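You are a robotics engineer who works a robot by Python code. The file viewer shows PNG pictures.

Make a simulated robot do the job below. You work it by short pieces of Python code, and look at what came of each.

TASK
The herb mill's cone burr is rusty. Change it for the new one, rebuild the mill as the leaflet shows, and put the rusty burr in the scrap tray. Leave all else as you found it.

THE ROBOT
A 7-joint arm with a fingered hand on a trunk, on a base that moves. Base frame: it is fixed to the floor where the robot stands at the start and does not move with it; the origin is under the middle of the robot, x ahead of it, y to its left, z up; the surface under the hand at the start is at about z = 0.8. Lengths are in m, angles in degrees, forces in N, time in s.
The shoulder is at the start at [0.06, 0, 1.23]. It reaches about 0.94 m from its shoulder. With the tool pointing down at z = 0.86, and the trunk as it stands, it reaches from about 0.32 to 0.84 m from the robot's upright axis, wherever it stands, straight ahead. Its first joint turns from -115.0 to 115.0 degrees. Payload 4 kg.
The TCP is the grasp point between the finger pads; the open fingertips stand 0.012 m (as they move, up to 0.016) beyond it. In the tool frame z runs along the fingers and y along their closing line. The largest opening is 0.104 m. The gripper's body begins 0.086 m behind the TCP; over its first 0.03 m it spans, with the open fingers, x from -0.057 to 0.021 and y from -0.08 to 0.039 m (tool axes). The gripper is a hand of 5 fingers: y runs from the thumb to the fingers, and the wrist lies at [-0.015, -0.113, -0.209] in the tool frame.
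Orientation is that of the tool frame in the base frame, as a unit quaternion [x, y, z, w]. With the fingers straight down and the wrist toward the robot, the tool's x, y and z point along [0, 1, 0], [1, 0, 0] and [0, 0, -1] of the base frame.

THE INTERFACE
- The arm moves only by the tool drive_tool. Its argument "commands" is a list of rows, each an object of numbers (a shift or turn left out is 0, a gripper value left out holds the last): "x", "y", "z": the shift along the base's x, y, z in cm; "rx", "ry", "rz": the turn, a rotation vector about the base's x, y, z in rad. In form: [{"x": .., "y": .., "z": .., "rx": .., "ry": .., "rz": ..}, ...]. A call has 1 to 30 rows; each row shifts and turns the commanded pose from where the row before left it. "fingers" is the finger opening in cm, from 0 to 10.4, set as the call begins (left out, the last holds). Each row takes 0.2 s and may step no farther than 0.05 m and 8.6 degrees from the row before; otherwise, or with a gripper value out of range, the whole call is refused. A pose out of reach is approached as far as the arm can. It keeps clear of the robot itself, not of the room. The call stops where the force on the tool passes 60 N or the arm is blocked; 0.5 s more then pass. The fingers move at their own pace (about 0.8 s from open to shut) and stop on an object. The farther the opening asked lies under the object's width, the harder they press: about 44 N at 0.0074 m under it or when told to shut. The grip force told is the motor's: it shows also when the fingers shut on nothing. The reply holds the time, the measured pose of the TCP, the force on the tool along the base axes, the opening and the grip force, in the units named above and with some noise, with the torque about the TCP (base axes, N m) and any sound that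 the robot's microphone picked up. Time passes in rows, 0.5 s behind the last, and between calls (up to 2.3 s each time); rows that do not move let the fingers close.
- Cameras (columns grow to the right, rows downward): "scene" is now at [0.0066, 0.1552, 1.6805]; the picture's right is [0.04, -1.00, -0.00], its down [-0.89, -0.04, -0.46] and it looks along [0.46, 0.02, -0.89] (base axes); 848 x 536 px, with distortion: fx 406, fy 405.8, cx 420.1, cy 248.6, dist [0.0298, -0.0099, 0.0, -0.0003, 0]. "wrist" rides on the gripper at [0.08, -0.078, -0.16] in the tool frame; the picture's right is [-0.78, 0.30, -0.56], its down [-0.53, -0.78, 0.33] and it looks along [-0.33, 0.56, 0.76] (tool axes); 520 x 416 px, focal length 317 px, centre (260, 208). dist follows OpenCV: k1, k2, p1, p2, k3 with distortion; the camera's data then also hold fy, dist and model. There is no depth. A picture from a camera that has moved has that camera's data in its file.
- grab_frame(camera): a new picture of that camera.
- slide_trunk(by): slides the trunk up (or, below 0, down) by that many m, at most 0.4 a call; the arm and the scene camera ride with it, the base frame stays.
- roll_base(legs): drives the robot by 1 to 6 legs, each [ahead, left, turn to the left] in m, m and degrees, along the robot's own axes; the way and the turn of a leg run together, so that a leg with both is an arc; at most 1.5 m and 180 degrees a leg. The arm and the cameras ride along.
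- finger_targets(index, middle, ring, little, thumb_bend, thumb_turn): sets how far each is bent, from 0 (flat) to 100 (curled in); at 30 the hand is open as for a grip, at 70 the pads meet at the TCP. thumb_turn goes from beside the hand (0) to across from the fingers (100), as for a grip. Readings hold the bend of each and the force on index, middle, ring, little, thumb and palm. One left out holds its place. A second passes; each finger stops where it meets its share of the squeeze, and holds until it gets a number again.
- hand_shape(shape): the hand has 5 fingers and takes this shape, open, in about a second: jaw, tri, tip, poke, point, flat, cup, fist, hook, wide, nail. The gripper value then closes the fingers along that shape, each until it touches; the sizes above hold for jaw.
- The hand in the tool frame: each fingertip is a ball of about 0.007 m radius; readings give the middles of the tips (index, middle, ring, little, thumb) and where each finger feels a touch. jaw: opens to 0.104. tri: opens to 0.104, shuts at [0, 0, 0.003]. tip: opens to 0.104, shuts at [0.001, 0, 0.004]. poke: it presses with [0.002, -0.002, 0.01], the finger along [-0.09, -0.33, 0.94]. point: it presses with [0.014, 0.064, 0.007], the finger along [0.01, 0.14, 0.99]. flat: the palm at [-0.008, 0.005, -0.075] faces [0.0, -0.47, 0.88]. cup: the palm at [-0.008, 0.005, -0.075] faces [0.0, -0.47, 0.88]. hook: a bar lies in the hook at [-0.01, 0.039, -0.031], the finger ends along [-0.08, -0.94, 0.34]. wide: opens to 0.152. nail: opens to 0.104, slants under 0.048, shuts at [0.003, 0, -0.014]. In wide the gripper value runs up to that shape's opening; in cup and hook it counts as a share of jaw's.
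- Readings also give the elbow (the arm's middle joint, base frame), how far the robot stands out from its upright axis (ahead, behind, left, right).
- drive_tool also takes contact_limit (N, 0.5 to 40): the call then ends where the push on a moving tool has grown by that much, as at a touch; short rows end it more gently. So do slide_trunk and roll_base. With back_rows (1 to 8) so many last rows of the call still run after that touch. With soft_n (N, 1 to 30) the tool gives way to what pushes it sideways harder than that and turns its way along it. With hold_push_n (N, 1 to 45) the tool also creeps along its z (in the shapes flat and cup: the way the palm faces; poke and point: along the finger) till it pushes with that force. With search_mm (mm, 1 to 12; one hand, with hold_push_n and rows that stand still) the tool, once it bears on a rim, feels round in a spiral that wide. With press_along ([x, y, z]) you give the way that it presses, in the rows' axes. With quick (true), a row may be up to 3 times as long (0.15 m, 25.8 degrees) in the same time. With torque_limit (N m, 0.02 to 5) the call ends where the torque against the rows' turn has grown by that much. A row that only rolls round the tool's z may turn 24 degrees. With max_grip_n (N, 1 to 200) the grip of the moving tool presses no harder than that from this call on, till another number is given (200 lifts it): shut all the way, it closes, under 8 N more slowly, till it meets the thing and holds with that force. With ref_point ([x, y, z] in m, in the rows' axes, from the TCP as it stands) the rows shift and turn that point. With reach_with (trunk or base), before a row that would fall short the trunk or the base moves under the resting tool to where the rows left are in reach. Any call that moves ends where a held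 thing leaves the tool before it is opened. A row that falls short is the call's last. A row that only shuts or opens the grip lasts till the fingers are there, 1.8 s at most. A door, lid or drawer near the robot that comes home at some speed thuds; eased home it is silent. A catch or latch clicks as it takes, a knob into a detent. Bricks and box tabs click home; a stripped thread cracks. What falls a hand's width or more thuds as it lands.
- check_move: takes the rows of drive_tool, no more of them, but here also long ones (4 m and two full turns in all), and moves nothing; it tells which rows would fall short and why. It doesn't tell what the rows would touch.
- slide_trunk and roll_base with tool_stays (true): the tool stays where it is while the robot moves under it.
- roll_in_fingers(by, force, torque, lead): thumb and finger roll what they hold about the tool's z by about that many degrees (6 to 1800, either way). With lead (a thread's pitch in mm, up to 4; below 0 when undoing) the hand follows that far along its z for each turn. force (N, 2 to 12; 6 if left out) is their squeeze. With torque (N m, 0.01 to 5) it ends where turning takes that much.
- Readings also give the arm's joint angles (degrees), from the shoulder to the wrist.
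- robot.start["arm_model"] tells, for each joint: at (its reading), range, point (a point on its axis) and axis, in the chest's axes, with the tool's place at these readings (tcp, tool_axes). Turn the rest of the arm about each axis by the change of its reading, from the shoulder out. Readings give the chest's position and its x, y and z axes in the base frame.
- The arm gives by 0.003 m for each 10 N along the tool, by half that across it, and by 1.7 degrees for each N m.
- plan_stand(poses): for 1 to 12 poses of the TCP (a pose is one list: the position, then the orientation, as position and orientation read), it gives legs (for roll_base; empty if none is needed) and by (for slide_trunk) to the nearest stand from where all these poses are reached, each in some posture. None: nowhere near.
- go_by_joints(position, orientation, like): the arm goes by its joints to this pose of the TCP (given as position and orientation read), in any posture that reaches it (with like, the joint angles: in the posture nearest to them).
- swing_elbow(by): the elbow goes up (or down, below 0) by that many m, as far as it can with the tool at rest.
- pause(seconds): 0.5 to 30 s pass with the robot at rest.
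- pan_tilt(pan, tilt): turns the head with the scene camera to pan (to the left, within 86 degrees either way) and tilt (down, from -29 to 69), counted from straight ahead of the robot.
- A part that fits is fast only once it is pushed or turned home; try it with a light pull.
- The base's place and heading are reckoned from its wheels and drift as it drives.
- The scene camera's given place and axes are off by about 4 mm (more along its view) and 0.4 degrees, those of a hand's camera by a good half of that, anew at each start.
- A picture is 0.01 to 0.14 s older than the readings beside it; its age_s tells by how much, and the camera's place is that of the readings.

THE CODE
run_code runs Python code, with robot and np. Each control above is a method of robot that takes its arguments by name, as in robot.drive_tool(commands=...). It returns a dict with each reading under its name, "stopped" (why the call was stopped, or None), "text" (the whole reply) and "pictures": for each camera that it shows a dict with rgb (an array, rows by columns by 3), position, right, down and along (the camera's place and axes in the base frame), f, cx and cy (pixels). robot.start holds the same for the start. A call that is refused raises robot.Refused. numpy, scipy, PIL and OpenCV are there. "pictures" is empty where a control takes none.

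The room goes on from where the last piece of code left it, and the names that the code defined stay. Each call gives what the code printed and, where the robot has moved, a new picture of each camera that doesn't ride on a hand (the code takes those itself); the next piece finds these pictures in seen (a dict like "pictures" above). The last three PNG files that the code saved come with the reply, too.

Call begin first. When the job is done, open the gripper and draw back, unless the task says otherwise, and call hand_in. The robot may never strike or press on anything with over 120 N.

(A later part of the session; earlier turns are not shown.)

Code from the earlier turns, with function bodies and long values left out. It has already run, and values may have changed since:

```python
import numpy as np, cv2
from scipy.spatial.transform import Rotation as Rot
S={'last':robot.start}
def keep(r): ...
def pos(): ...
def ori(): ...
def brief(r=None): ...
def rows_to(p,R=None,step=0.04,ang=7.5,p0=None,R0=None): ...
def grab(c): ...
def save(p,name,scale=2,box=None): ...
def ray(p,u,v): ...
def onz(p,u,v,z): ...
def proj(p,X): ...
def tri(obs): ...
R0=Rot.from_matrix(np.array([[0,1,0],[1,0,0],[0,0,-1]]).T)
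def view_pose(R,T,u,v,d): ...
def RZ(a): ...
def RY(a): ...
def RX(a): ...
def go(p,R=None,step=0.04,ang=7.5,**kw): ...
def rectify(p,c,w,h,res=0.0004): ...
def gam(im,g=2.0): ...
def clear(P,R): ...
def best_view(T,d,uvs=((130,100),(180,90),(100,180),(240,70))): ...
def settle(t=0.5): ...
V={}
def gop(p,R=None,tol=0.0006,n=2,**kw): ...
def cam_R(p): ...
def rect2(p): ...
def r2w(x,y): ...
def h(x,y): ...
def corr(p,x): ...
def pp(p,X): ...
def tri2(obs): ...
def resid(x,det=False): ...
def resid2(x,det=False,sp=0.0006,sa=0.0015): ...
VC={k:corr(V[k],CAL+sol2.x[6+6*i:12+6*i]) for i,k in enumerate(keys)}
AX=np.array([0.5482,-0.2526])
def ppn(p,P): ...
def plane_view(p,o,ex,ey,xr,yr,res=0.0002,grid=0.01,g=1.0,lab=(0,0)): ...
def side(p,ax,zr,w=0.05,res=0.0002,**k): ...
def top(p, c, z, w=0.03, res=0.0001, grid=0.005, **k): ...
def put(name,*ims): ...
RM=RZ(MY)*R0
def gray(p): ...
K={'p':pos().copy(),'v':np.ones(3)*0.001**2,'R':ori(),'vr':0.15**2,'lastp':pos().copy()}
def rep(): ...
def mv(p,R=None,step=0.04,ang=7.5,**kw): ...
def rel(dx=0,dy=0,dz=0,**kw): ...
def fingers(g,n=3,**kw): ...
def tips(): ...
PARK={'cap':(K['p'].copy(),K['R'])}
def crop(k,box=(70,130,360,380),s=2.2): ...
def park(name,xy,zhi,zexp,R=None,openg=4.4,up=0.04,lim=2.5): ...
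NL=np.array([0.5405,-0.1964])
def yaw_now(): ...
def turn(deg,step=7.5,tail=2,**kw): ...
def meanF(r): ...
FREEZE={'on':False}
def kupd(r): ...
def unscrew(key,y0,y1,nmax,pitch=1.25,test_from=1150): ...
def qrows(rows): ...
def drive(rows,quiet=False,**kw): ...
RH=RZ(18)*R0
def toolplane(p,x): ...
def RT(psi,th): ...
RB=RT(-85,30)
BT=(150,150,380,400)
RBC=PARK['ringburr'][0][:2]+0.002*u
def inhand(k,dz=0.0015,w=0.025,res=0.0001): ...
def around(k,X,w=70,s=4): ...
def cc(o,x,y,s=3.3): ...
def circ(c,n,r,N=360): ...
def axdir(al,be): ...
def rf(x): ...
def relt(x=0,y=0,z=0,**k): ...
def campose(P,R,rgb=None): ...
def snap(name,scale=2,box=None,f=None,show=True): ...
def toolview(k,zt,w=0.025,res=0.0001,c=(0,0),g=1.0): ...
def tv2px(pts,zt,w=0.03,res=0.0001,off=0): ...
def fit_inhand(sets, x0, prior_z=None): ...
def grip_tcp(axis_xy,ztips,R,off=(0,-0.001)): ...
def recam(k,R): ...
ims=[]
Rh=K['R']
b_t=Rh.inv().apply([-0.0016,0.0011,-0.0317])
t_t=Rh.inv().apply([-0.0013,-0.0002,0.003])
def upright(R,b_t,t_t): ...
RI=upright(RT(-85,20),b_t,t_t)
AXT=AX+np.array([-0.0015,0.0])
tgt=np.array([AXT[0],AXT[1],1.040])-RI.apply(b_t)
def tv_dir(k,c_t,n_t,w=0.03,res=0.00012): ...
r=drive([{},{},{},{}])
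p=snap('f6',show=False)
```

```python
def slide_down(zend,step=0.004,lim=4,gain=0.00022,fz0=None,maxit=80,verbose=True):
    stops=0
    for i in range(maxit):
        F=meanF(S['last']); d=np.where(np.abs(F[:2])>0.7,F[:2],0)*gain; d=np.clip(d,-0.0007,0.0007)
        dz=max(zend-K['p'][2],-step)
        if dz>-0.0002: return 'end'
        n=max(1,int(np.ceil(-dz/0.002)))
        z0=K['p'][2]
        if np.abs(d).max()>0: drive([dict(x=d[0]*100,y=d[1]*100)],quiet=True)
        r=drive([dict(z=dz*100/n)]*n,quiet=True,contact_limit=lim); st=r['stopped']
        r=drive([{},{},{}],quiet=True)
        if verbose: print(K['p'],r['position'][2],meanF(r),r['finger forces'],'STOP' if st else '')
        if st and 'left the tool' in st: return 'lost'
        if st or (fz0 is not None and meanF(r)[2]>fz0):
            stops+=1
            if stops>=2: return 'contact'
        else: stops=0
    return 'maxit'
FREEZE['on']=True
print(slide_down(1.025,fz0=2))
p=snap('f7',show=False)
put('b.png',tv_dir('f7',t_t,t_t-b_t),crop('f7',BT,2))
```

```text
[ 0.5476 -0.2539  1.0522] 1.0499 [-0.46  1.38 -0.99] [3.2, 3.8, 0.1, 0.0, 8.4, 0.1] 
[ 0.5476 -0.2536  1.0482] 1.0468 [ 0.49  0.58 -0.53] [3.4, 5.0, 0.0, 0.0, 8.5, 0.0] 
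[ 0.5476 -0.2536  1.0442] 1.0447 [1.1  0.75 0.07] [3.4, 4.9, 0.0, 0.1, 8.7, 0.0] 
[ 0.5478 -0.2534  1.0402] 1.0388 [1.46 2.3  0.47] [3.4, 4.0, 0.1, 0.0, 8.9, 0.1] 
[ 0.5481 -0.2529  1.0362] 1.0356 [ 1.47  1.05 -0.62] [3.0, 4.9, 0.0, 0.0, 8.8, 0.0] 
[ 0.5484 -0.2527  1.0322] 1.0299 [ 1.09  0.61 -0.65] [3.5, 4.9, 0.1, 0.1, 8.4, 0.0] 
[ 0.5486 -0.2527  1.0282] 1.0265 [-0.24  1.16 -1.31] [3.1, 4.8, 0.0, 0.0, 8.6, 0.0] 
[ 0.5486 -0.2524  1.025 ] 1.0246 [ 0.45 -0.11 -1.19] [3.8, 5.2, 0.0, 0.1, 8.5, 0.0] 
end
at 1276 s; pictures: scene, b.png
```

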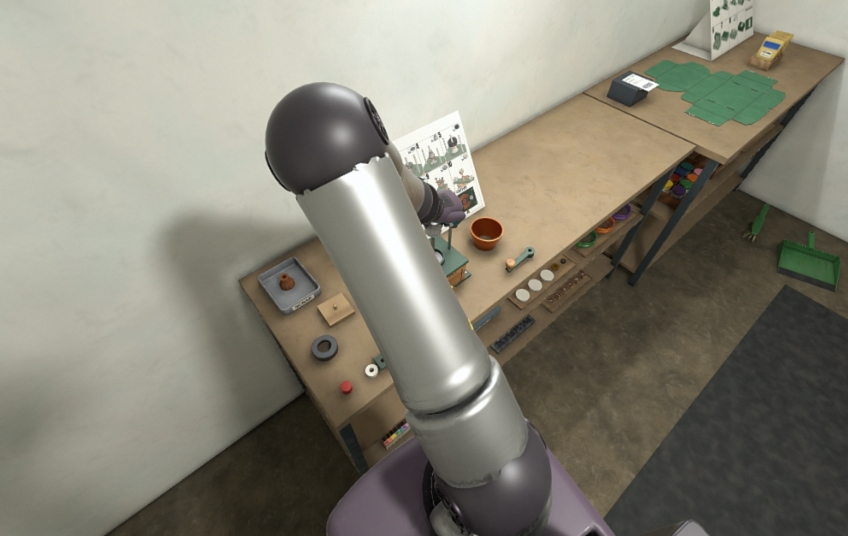

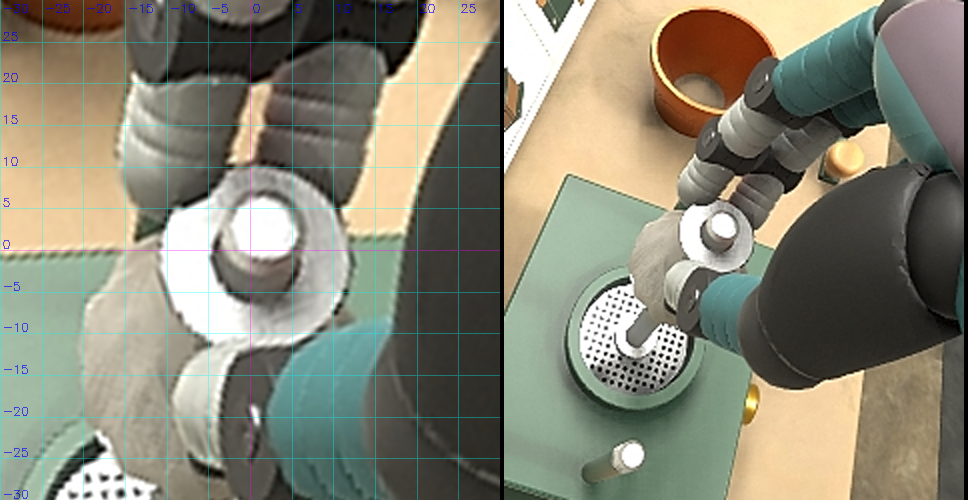

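```python
Rn=K['R']*Rot.from_euler('y',5,degrees=True)
c=K['p']+K['R'].apply([0,0,0.0035])
r=mv(c-Rn.apply([0,0,0.0035]),Rn,ang=1.0); r=drive([{},{},{}]); print(r['touch'])
print(slide_down(0.93,step=0.007,fz0=2))
p=snap('f8',show=False)
put('b.png',tv_dir('f8',t_t,t_t-b_t),crop('f8',BT,2))
```

```text
est [ 0.5483 -0.2524  1.0249] read [0.5482, -0.2528, 1.0239] F [-1.0, -1.1, -1.9] T [-0.03, 0.07, -0.03] gap 0.0147 gf 10.0 ff [3.8, 5.9, 0.0, 0.0, 8.3, 0.0] 
est [ 0.5483 -0.2524  1.0249] read [0.5483, -0.2528, 1.0239] F [-0.31, -0.05, -1.56] T [-0.03, 0.01, -0.01] gap 0.0147 gf 10.3 ff [3.5, 6.0, 0.1, 0.0, 8.3, 0.1] 
[[0.006, 0.0079, 0.0031], [-0.0069, 0.0097, 0.0061], None, None, [-0.0012, -0.012, 0.003]]
[ 0.5483 -0.2524  1.0179] 1.0162 [ 0.41 -0.05 -0.37] [3.7, 5.2, 0.1, 0.0, 8.4, 0.0] 
[ 0.5483 -0.2524  1.0109] 1.0095 [ 2.42  1.12 -0.09] [3.9, 4.9, 0.0, 0.0, 8.9, 0.1] 
[ 0.5488 -0.2522  1.0039] 1.0021 [ 0.78 -0.23 -0.43] [4.1, 6.5, 0.0, 0.0, 8.9, 0.0] 
[ 0.549  -0.2522  0.9969] 0.9949 [ 0.81 -0.31 -1.08] [3.7, 6.4, 0.0, 0.0, 8.9, 0.0] 
[ 0.5492 -0.2522  0.9899] 0.9878 [-0.32  0.07 -1.39] [3.0, 6.1, 0.0, 0.0, 8.5, 0.0] 
[ 0.5492 -0.2522  0.9829] 0.9807 [-0.22 -0.12 -1.67] [3.0, 6.2, 0.0, 0.0, 8.4, 0.0] 
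[ 0.5492 -0.2522  0.9759] 0.9734 [-0.16 -0.54 -1.72] [3.0, 5.7, 0.0, 0.0, 8.2, 0.0] 
[ 0.5492 -0.2522  0.9689] 0.9672 [-0.3  -0.43 -1.48] [2.9, 5.7, 0.0, 0.0, 8.0, 0.0] 
[ 0.5492 -0.2522  0.9619] 0.9617 [-0.14 -0.01 -1.11] [2.8, 5.4, 0.0, 0.0, 8.2, 0.0] 
[ 0.5492 -0.2522  0.9549] 0.953 [ 0.32  0.01 -1.13] [3.1, 5.4, 0.1, 0.0, 8.2, 0.1] 
[ 0.5492 -0.2522  0.9479] 0.9464 [-0.45  0.   -1.  ] [3.3, 5.8, 0.0, 0.1, 8.2, 0.0] 
[ 0.5492 -0.2522  0.9409] 0.9398 [ 0.18 -0.31 -1.01] [3.4, 5.7, 0.0, 0.0, 8.2, 0.0] 
[ 0.5492 -0.2522  0.9339] 0.9326 [ 0.27 -0.28 -1.51] [3.1, 6.0, 0.0, 0.0, 8.5, 0.0] 
[ 0.5492 -0.2522  0.93  ] 0.9278 [-0.21  0.06 -1.08] [3.1, 5.9, 0.0, 0.0, 8.5, 0.0] 
end
at 1306 s; pictures: scene, b.png
```

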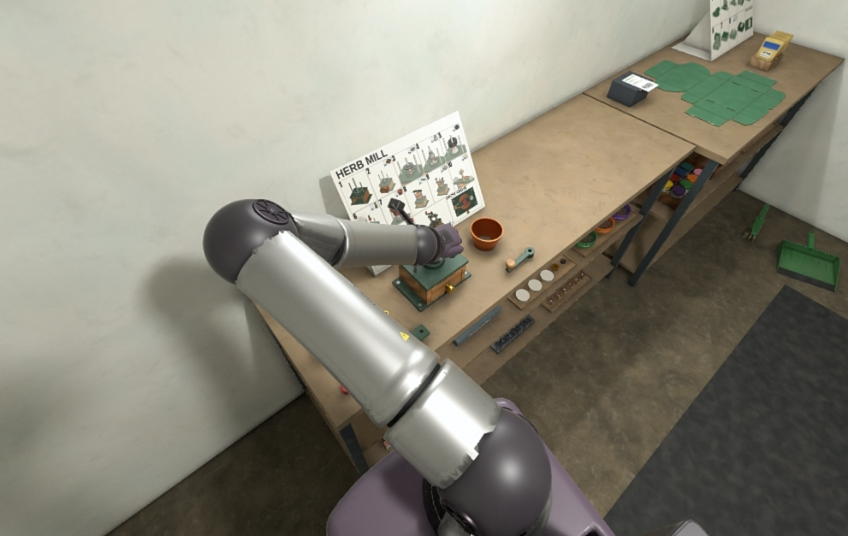

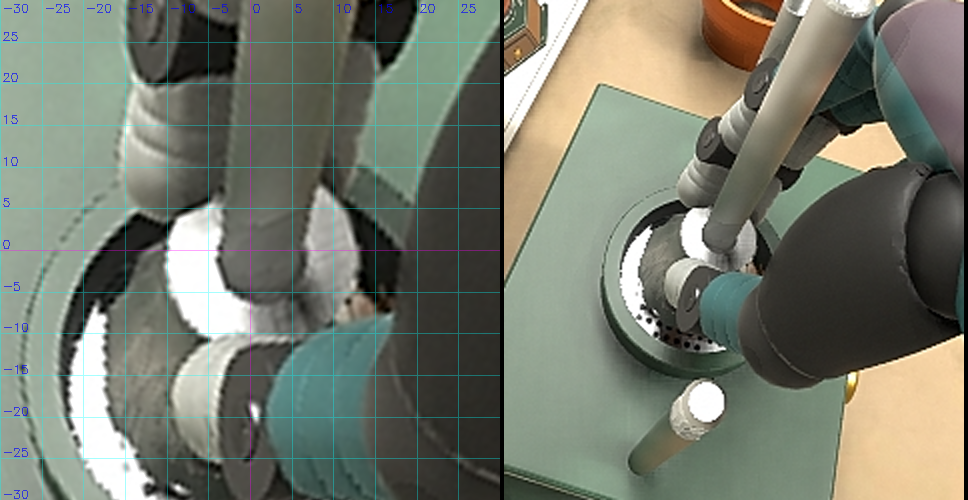

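```python
K['p'][2]-=0.0016; K['v']=np.ones(3)*0.0006**2
r=mv([K['p'][0],K['p'][1],0.915],None,step=0.001,contact_limit=3)
r=drive([dict(z=-0.06),{},{},{}]); print(r['touch'])
FREEZE['on']=False
if meanF(r)[2]>0:
    drive([dict(z=0.06)],quiet=True)
    fingers(3.5,n=4)
    p=snap('f9',show=False)
    r=mv([K['p'][0]-0.002,K['p'][1],0.96],None,step=0.004,contact_limit=3)
    r=mv([K['p'][0],K['p'][1],1.08],None,step=0.006,contact_limit=3)
    put('a.png',top(VC['f9'],AX,0.9245,w=0.035,res=0.00013),top(recam('o1',RB),AX,0.9245,w=0.035,res=0.00013))
```

```text
est [ 0.5492 -0.2522  0.9283] read [0.5481, -0.2528, 0.9283] F [0.3, -0.2, -0.4] T [0.02, 0.01, 0.0] gap 0.0157 gf 9.8 ff [2.6, 6.0, 0.1, 0.0, 8.8, 0.0] STOP stopped in row 5: the force on the tool changed by as much as was asked; the commanded pose now lies on the row's line, as far along as the tool got
est [ 0.5492 -0.2522  0.9277] read [0.5485, -0.2529, 0.9281] F [-0.1, 0.47, 0.75] T [0.0, -0.01, 0.01] gap 0.0156 gf 9.6 ff [2.5, 6.1, 0.0, 0.0, 9.0, 0.0] 
[[0.0055, 0.0069, 0.003], [-0.0085, 0.0105, 0.003], None, None, [-0.0009, -0.0116, 0.0031]]
est [ 0.5486 -0.2523  0.9284] read [0.5479, -0.2525, 0.9286] F [0.42, 0.0, -0.2] T [0.02, 0.02, 0.01] gap 0.0355 gf 0.0 ff [0.0, 0.0, 0.0, 0.0, 0.1, 0.1] 
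est [ 0.5464 -0.2523  0.9596] read [0.5457, -0.2522, 0.9588] F [0.7, 0.0, -0.8] T [-0.02, -0.01, -0.02] gap 0.0355 gf 0.1 ff [0.0, 0.1, 0.0, 0.1, 0.0, 0.1] 
est [ 0.5465 -0.2521  1.0796] read [0.5468, -0.2513, 1.078] F [0.9, -0.7, 0.2] T [-0.01, -0.02, 0.0] gap 0.0355 gf 0.1 ff [0.0, 0.1, 0.0, 0.1, 0.0, 0.0]
at 1319 s; pictures: scene, a.png
```

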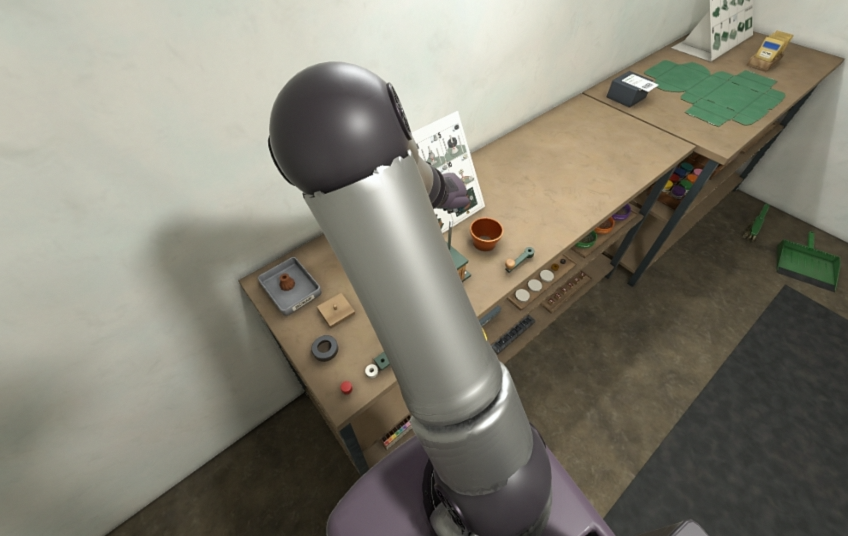

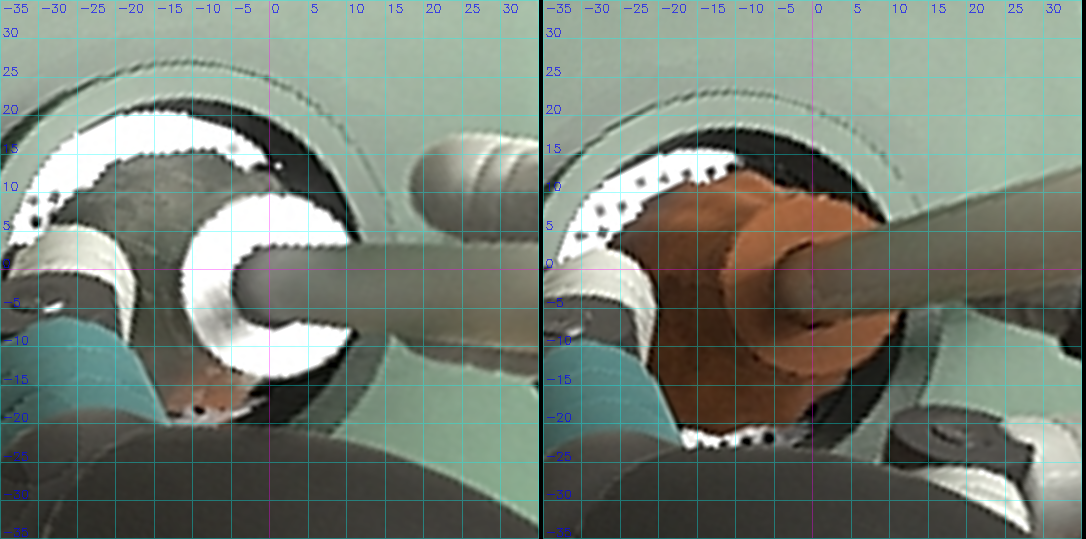

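```python
mv([0.50,-0.26,1.09],None,quiet=True)
mv([0.46,-0.345,1.07],RZ(20)*R0,ang=6,quiet=True)
RS=RY(-12)*RZ(30)*R0
mv([0.46,-0.345,0.90],RS,quiet=True)
p=snap('f10',show=False)
put('a.png',side(recam('s0',RS),AX,(0.86,0.96),0.045,0.00014),side(p,AX,(0.86,0.96),0.045,0.00014))
```

```text
at 1326 s; pictures: scene, a.png
```

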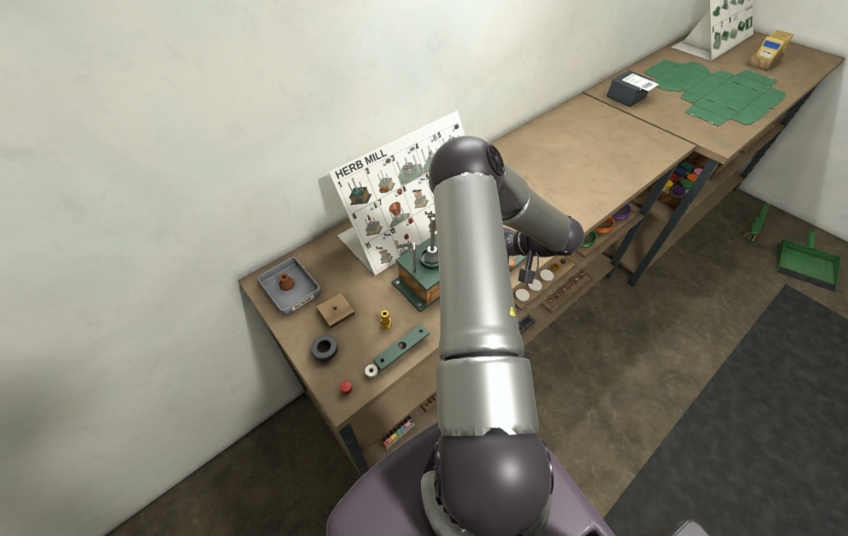

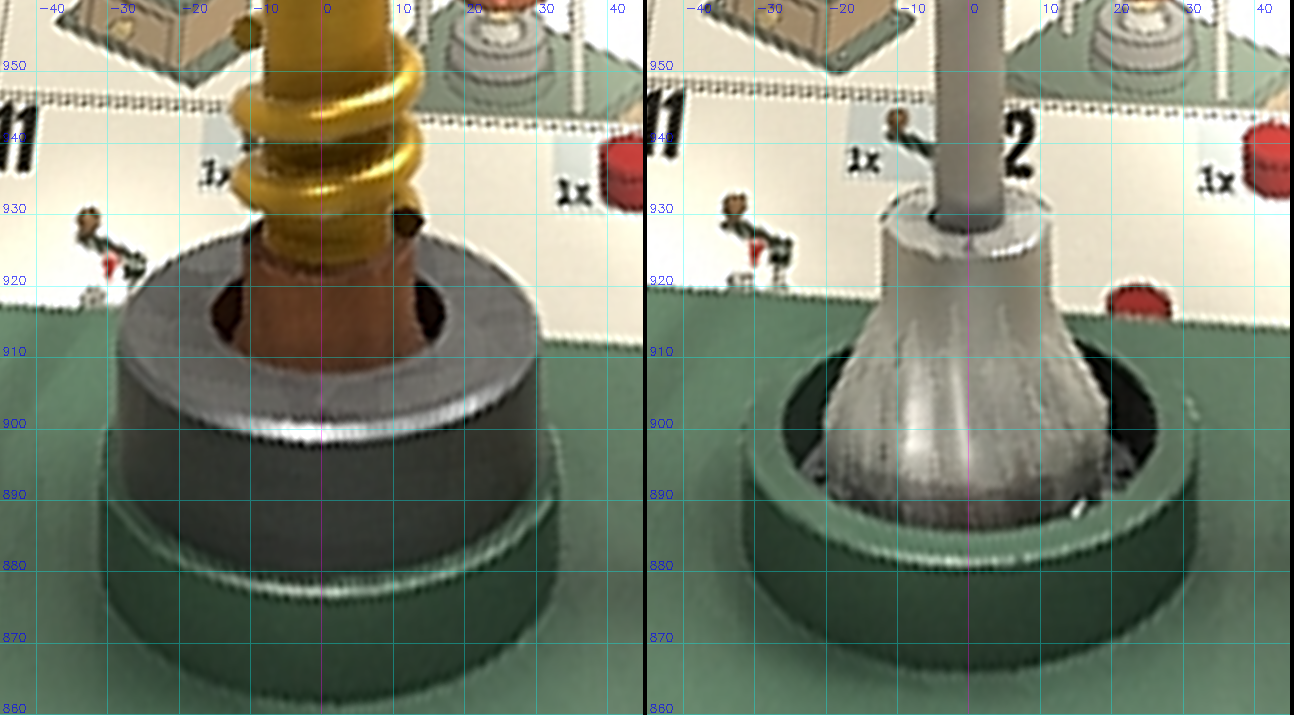

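```python
for k in('s0','f10'):
    print(k,V[k]['tcp'],V[k]['est'],np.degrees((V[k]['R']*RS.inv()).as_rotvec()),V[k]['position'],V[k]['along'])
print(S['last']['text'])
put('a.png',V['s0']['rgb'][:250,100:400].repeat(2,0).repeat(2,1),V['f10']['rgb'][:250,100:400].repeat(2,0).repeat(2,1))
```

```text
s0 [ 0.4604 -0.3442  0.9021] [ 0.4601 -0.3449  0.9003] [ 0.0284  0.3227 -0.087 ] [ 0.3213 -0.3142  1.0347] [ 0.7902 -0.0113 -0.6128]
f10 [ 0.4584 -0.3453  0.8986] [ 0.4597 -0.345   0.8997] [-0.0866  0.384   0.0583] [ 0.3206 -0.3154  1.0335] [ 0.7888 -0.0104 -0.6146]
clock: 1325.8
position: [0.4584, -0.3453, 0.8986]
orientation: [0.497, 0.862, 0.05, 0.088]
force: [0.2, -0.4, -0.9]
mean force: [-0.32, 0.04, 0.15]
torque: [0.03, -0.01, -0.02]
finger_gap: 0.0355
grasp_force: 0.0
shape: tri
bend: [57.0, 57.0, 95.0, 96.0, 56.0, 100.0]
finger forces: [0.0, 0.1, 0.1, 0.0, 0.1, 0.0]
fingertips: [[0.0095, 0.0244, 0.0046], [-0.009, 0.0239, 0.0042], [-0.0253, -0.007, -0.0564], [-0.0369, -0.0083, -0.0618], [0.0006, -0.0257, 0.0032]]
joint angles: [30.2, 72.2, -40.0, 86.1, -78.8, -77.2, 31.2]
elbow: [0.3468, -0.1664, 1.334]
trunk travel left (down, up): [-0.807, 0.183]
robot x, y, heading: [0.0027, -0.0011, -0.2]
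stands out: [0.513, 0.276, 0.276, 0.478]
chest position: [0.002, -0.0011, 1.2248]
chest axes: [[1.0, 0.0, -0.0015], [0.0, 1.0, 0.0007], [0.0015, -0.0007, 1.0]]
head pan, tilt: [-31.9, 49.9]
at 1326 s; pictures: a.png
```

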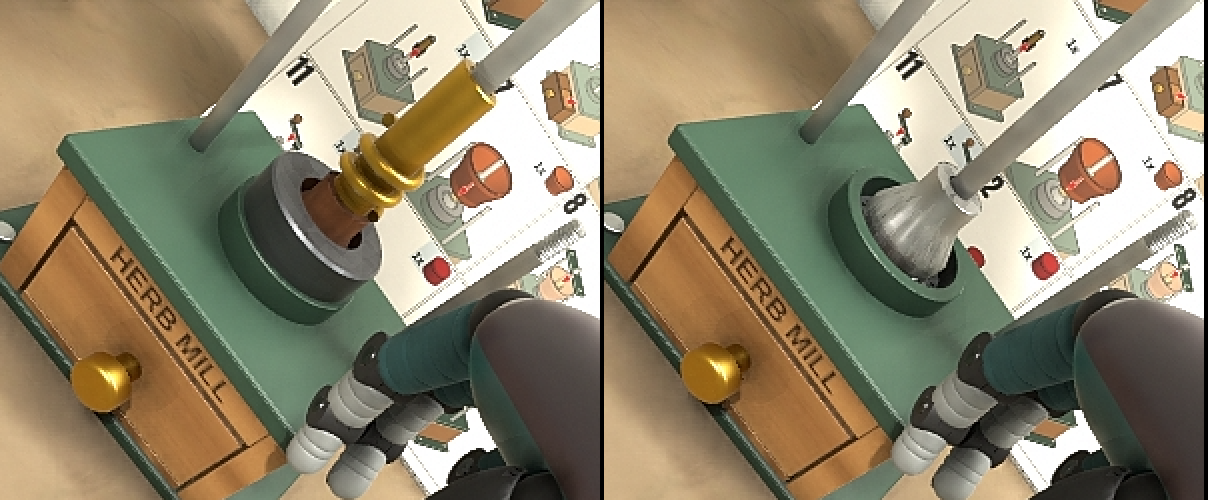

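```python
mv([0.46,-0.345,1.08],RZ(10)*R0,quiet=True)
RR=RT(-86,26)
mv([0.50,-0.2,1.09],RR,ang=6,quiet=True)
fingers(6.8,quiet=True)
g=grip_tcp(RBC,0.8135,RR,off=(0,0))
mv([g[0],g[1],1.05],RR,quiet=True)
mv([g[0],g[1],0.87],RR,step=0.02,quiet=True)
p0=snap('u0',show=False)
r=mv([g[0],g[1],0.812],RR,step=0.002,contact_limit=2); print(r.get('touch'),g)
p=snap('u1',show=False)
put('a.png',top(p0,RBC,0.820,w=0.04,res=0.00015,grid=0.01),top(p,RBC,0.820,w=0.04,res=0.00015,grid=0.01))
```

```text
est [0.5053 0.0718 0.8157] read [0.5043, 0.0702, 0.8157] F [0.2, 0.6, 0.3] T [-0.02, 0.03, -0.02] gap 0.0667 gf 0.0 ff [0.0, 0.6, 0.0, 0.0, 0.0, 0.1] STOP stopped in row 29: the force on the tool changed by as much as was asked; the commanded pose now lies on the row's line, as far along as the tool got
[None, [-0.0125, 0.0415, 0.012], None, None, None] [0.5054 0.0718 0.8166]
at 1345 s; pictures: scene, a.png
```

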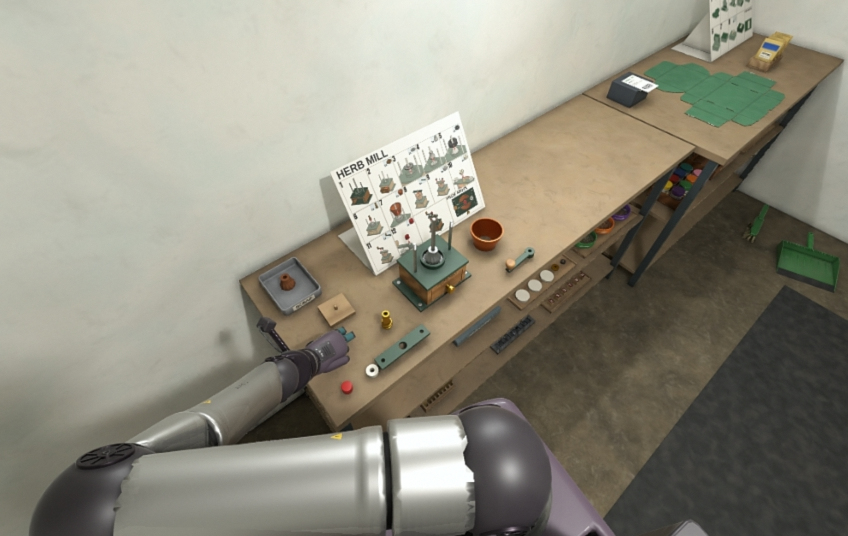

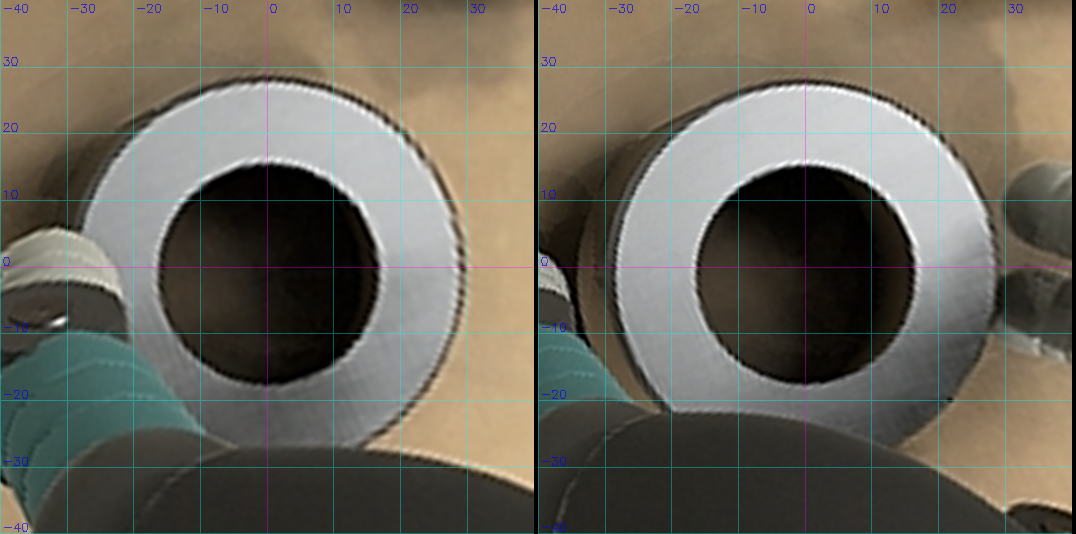

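```python
rel(dx=-0.001,dz=0.0008,quiet=True)
r=fingers(0,n=7,max_grip_n=16); print(r['touch'],r['fingertips'])
pa=snap('u2',show=False)
r=rel(dz=0.01,step=0.001,contact_limit=5); print(r.get('touch'))
keep(robot.pause(seconds=3))
pb=snap('u3',show=False)
put('a.png',inhand('u2',0.0035,0.04,0.00015),inhand('u3',0.0035,0.04,0.00015))
```

```text
est [0.5044 0.0718 0.8168] read [0.5046, 0.0716, 0.8169] F [0.09, 0.06, 0.16] T [0.02, 0.03, -0.02] gap 0.05 gf 15.9 ff [8.1, 7.8, 0.0, 0.0, 15.6, 0.0] 
[[0.0079, 0.0277, 0.0033], [-0.0081, 0.0278, 0.0038], None, None, [-0.001, -0.0288, 0.0033]] [[0.0079, 0.0317, 0.0043], [-0.0089, 0.0324, 0.0044], [-0.0246, -0.0063, -0.064], [-0.0364, -0.0064, -0.0689], [0.0004, -0.0346, 0.003]]
est [0.5043 0.0714 0.8266] read [0.5039, 0.0699, 0.8263] F [-0.1, 0.2, -1.5] T [0.01, 0.0, -0.05] gap 0.0501 gf 15.8 ff [7.9, 7.7, 0.0, 0.0, 15.6, 0.0] 
[[0.0078, 0.0291, 0.0034], [-0.0082, 0.0284, 0.0041], None, None, [-0.0006, -0.0294, 0.0031]]
at 1354 s; pictures: scene, a.png
```

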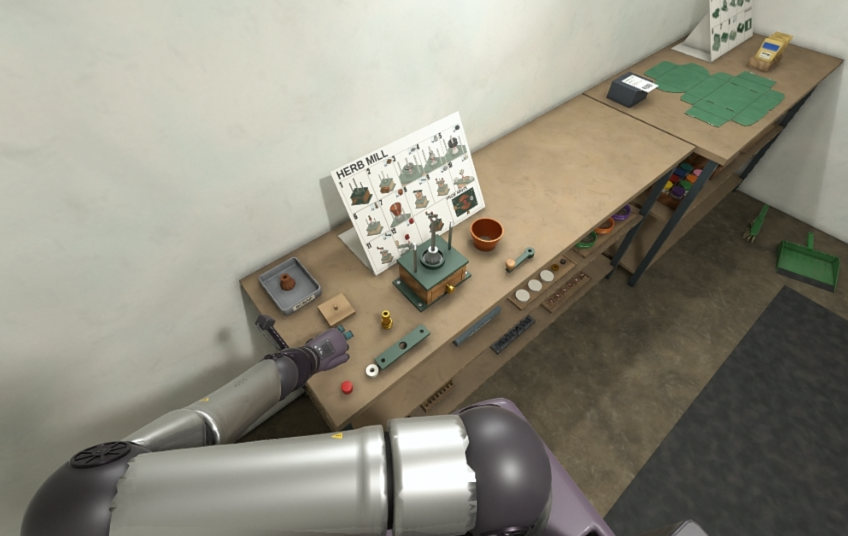

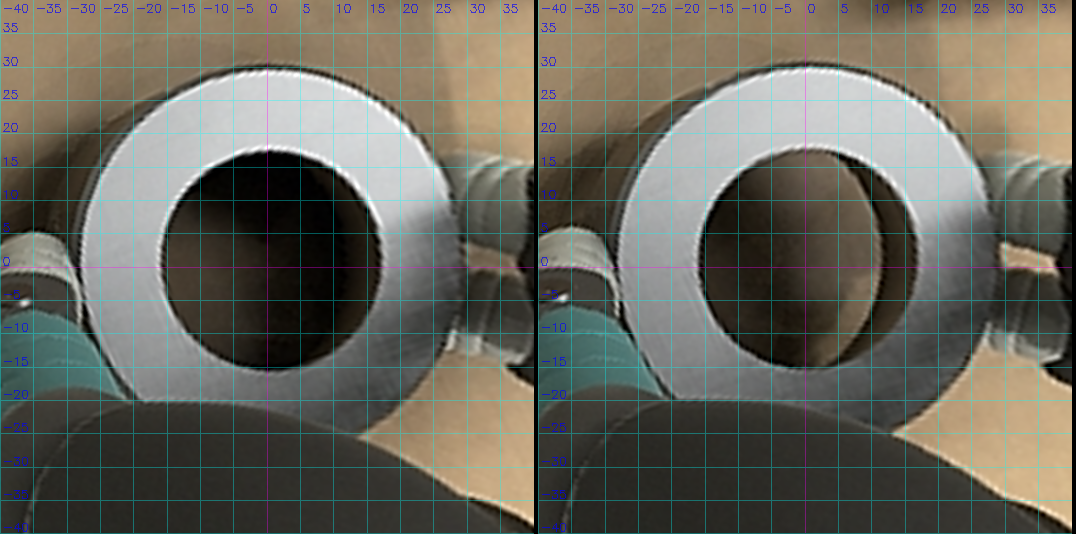

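```python
mv([K['p'][0],K['p'][1],1.08],None,step=0.02,quiet=True)
mv([0.545,-0.2521,1.08],RR,step=0.02,quiet=True)
mv([0.545,-0.2521,1.055],RR,step=0.005,quiet=True)
pa=snap('u4',show=False)
r=mv([0.545,-0.2521,0.96],RR,step=0.004,contact_limit=3)
if not r['stopped']: r=mv([0.545,-0.2521,0.916],RR,step=0.003,contact_limit=3)
pb=snap('u5',show=False)
recam('t4',RB); recam('t3',RB)
put('a.png',top(pb,AX,pb['est'][2]+0.0035,w=0.045,res=0.00015,grid=0.005),top(pb,AX,0.894,w=0.045,res=0.00015,grid=0.005))
put('b.png',top(VC['t4'],AX,VC['t4']['est'][2]+0.005,w=0.045,res=0.00015,grid=0.005),top(VC['t4'],AX,0.894,w=0.045,res=0.00015,grid=0.005))
```

```text
est [ 0.5451 -0.2522  0.96  ] read [0.546, -0.2522, 0.9597] F [0.7, -0.4, -2.1] T [0.04, -0.01, -0.02] gap 0.0487 gf 16.2 ff [7.4, 8.2, 0.1, 0.0, 15.3, 0.0] 
est [ 0.5451 -0.252   0.9161] read [0.5456, -0.2517, 0.9164] F [0.4, 0.0, -2.1] T [0.0, 0.01, 0.01] gap 0.0487 gf 16.0 ff [7.3, 8.3, 0.0, 0.1, 15.3, 0.0]
at 1373 s; pictures: scene, a.png, b.png
```

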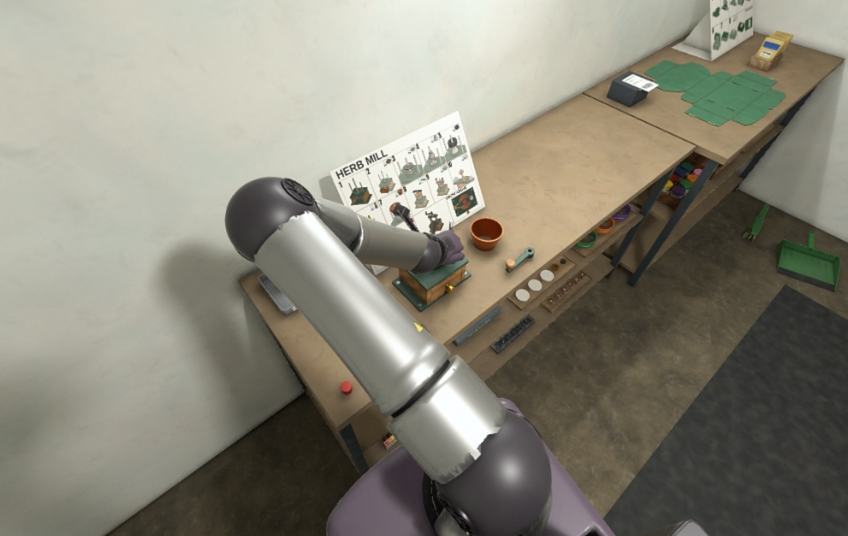

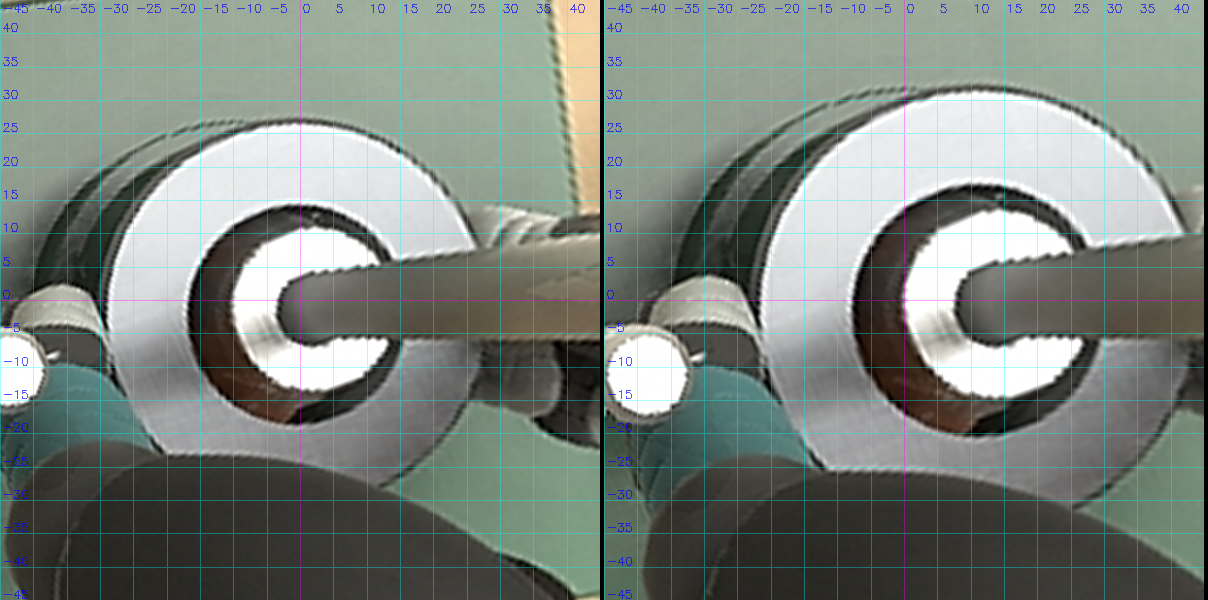

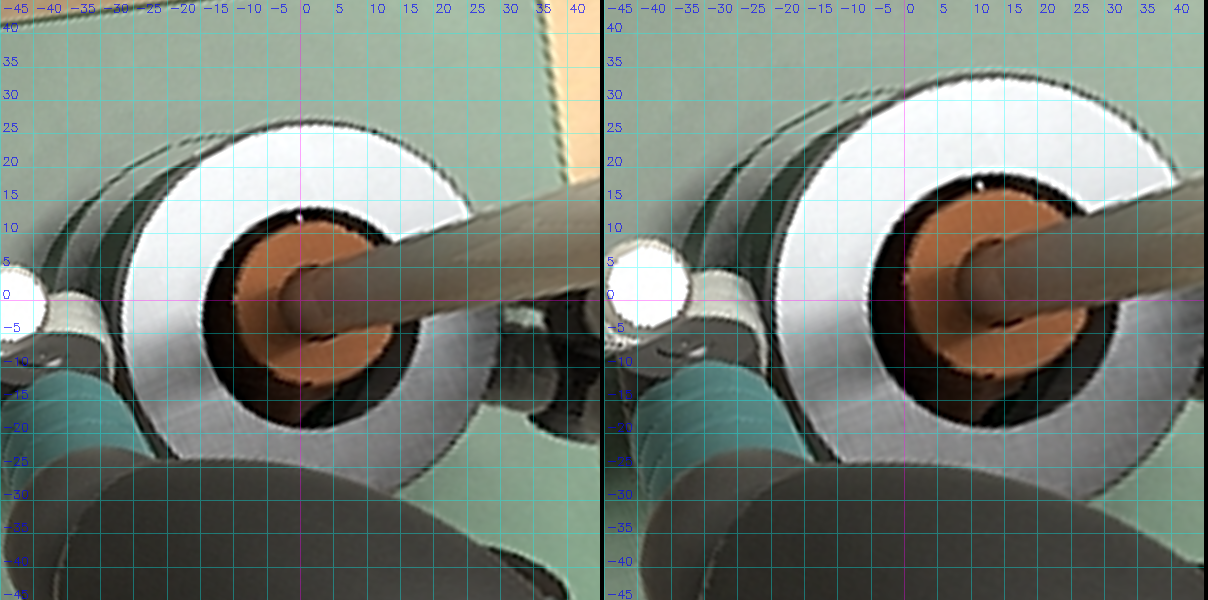

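```python
rel(dx=0.0007,quiet=True)
r=mv([K['p'][0],K['p'][1],0.903],None,step=0.001,contact_limit=3)
r=drive([dict(z=-0.07),{},{},{}]); print(r['touch'])
pa=snap('u6',show=False)
drive([dict(z=0.05)],quiet=True)
fingers(0,n=3,max_grip_n=3,quiet=True)
r=fingers(5.9,n=4); print(r.get('touch'))
pb=snap('u7',show=False)
recam('t2',RB)
put('a.png',top(pb,AX,0.914,w=0.045,res=0.00015,grid=0.005),top(VC['t2'],AX,0.914,w=0.045,res=0.00015,grid=0.005))
```

```text
est [ 0.5458 -0.252   0.9141] read [0.5464, -0.2518, 0.9141] F [1.1, -0.9, -0.7] T [-0.05, 0.01, 0.06] gap 0.0487 gf 15.6 ff [7.7, 9.3, 0.1, 0.0, 15.1, 0.0] STOP stopped in row 7: the force on the tool changed by as much as was asked; the commanded pose now lies on the row's line, as far along as the tool got
est [ 0.5458 -0.252   0.9134] read [0.5462, -0.2518, 0.9138] F [1.08, -0.29, 0.56] T [-0.05, 0.02, 0.06] gap 0.0487 gf 16.3 ff [7.7, 10.2, 0.1, 0.0, 15.2, 0.1] 
[[0.0082, 0.0281, 0.0038], [-0.0087, 0.0285, 0.0056], None, None, [-0.0011, -0.0298, 0.0035]]
est [ 0.5458 -0.252   0.9139] read [0.546, -0.2516, 0.9136] F [0.11, -0.02, 0.35] T [0.0, -0.02, -0.02] gap 0.0588 gf 0.2 ff [0.1, 0.1, 0.1, 0.0, 0.0, 0.1] 
None
at 1381 s; pictures: scene, a.png
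```

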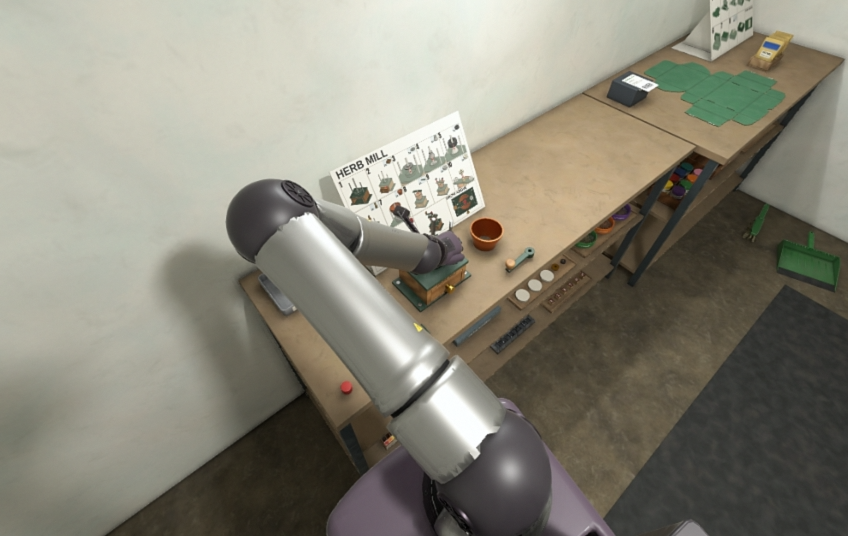

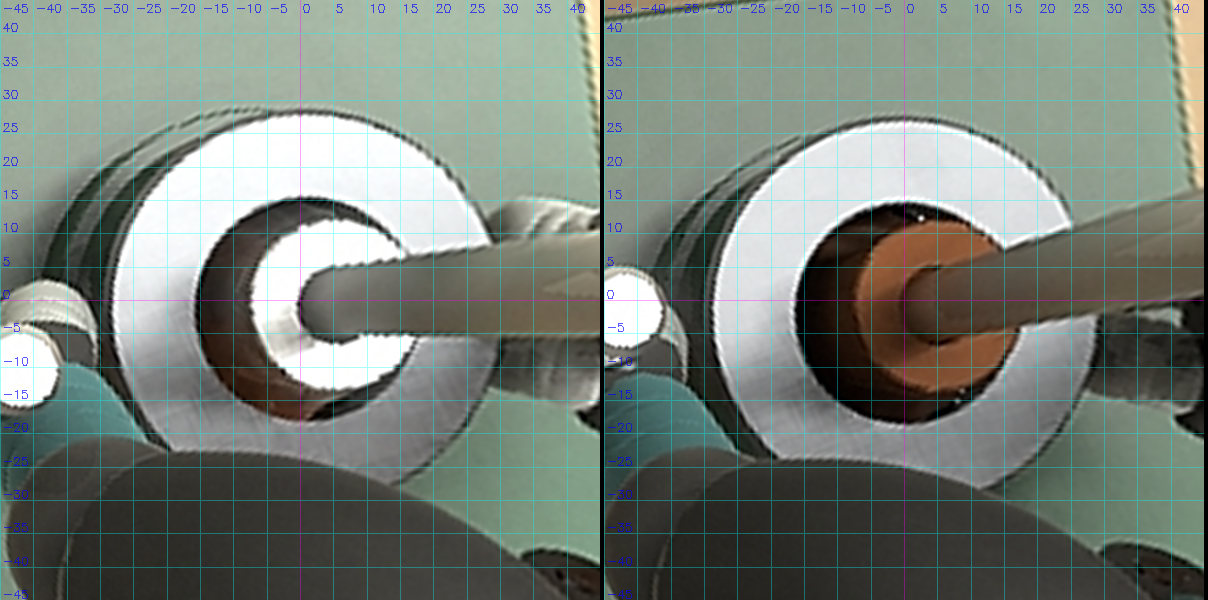

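```python
r=mv([K['p'][0]-0.001,K['p'][1],0.96],None,step=0.004,contact_limit=3)
r=mv([K['p'][0],K['p'][1],1.08],None,step=0.006,contact_limit=3)
fingers(3.5,quiet=True)
def sideview(name):
    mv([0.50,-0.26,1.09],None,quiet=True)
    mv([0.46,-0.345,1.07],RZ(20)*R0,ang=6,quiet=True)
    mv([0.46,-0.345,0.902],RS,quiet=True)
    return snap(name,show=False)
p=sideview('u8')
put('a.png',side(VC['s0'],AX,(0.855,0.945),0.045,0.00014),side(p,AX,(0.855,0.945),0.045,0.00014))
```

```text
est [ 0.5447 -0.2518  0.9589] read [0.544, -0.251, 0.958] F [-0.3, -0.3, 0.1] T [-0.05, -0.03, 0.0] gap 0.0588 gf 0.0 ff [0.0, 0.1, 0.0, 0.0, 0.0, 0.0] 
est [ 0.5445 -0.2517  1.079 ] read [0.5441, -0.2515, 1.0774] F [0.5, -0.1, -0.3] T [-0.01, 0.0, 0.0] gap 0.0588 gf 0.1 ff [0.0, 0.1, 0.0, 0.0, 0.0, 0.0]
at 1397 s; pictures: scene, a.png
```

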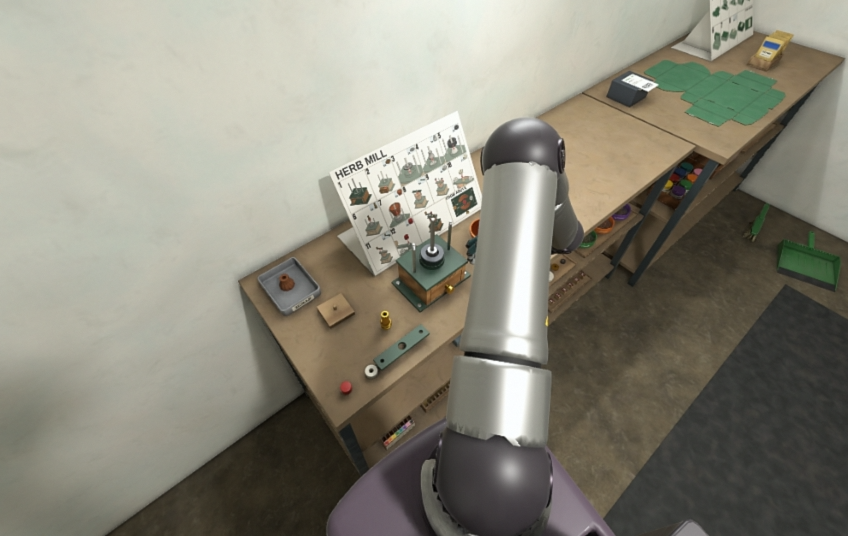

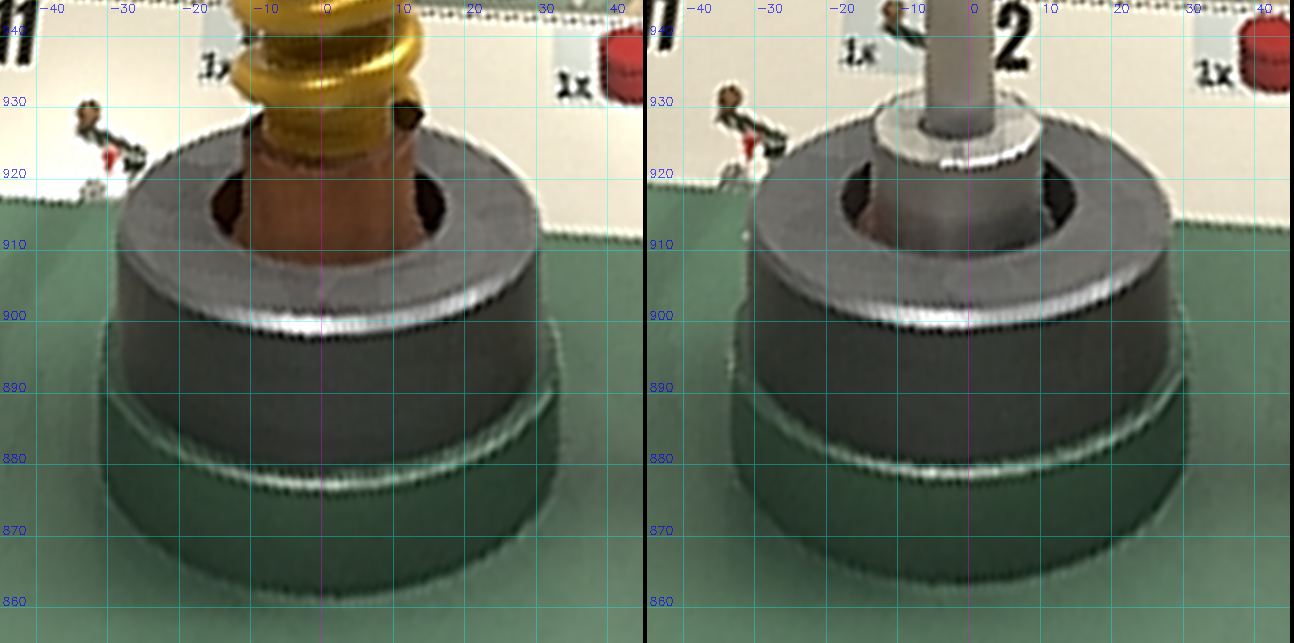

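```python
mv([0.46,-0.345,1.08],RZ(20)*R0,quiet=True)
mv([0.57,-0.30,1.06],RM,quiet=True)
pz=snap('u9',show=False)
mv([0.50,-0.2,1.08],RH,quiet=True)
mv([0.487,-0.08,1.05],RH,quiet=True)
SP=PARK['sleeve'][0][:2]
mv([SP[0],SP[1],0.89],RH,step=0.02,quiet=True)
r=mv([SP[0],SP[1],0.845],RH,step=0.003,contact_limit=1.5)
p=snap('sl0',show=False)
put('a.png',top(p,SP,0.860,w=0.03),top(pz,AX,0.914,w=0.04,res=0.00013),top(recam('s1',RM),AX,0.914,w=0.04,res=0.00013))
```

```text
est [ 0.4868 -0.0799  0.8452] read [0.4863, -0.0796, 0.8459] F [-0.2, -0.4, 0.0] T [0.0, 0.02, 0.03] gap 0.0352 gf 0.1 ff [0.0, 0.0, 0.0, 0.0, 0.0, 0.1]
at 1410 s; pictures: scene, a.png
```

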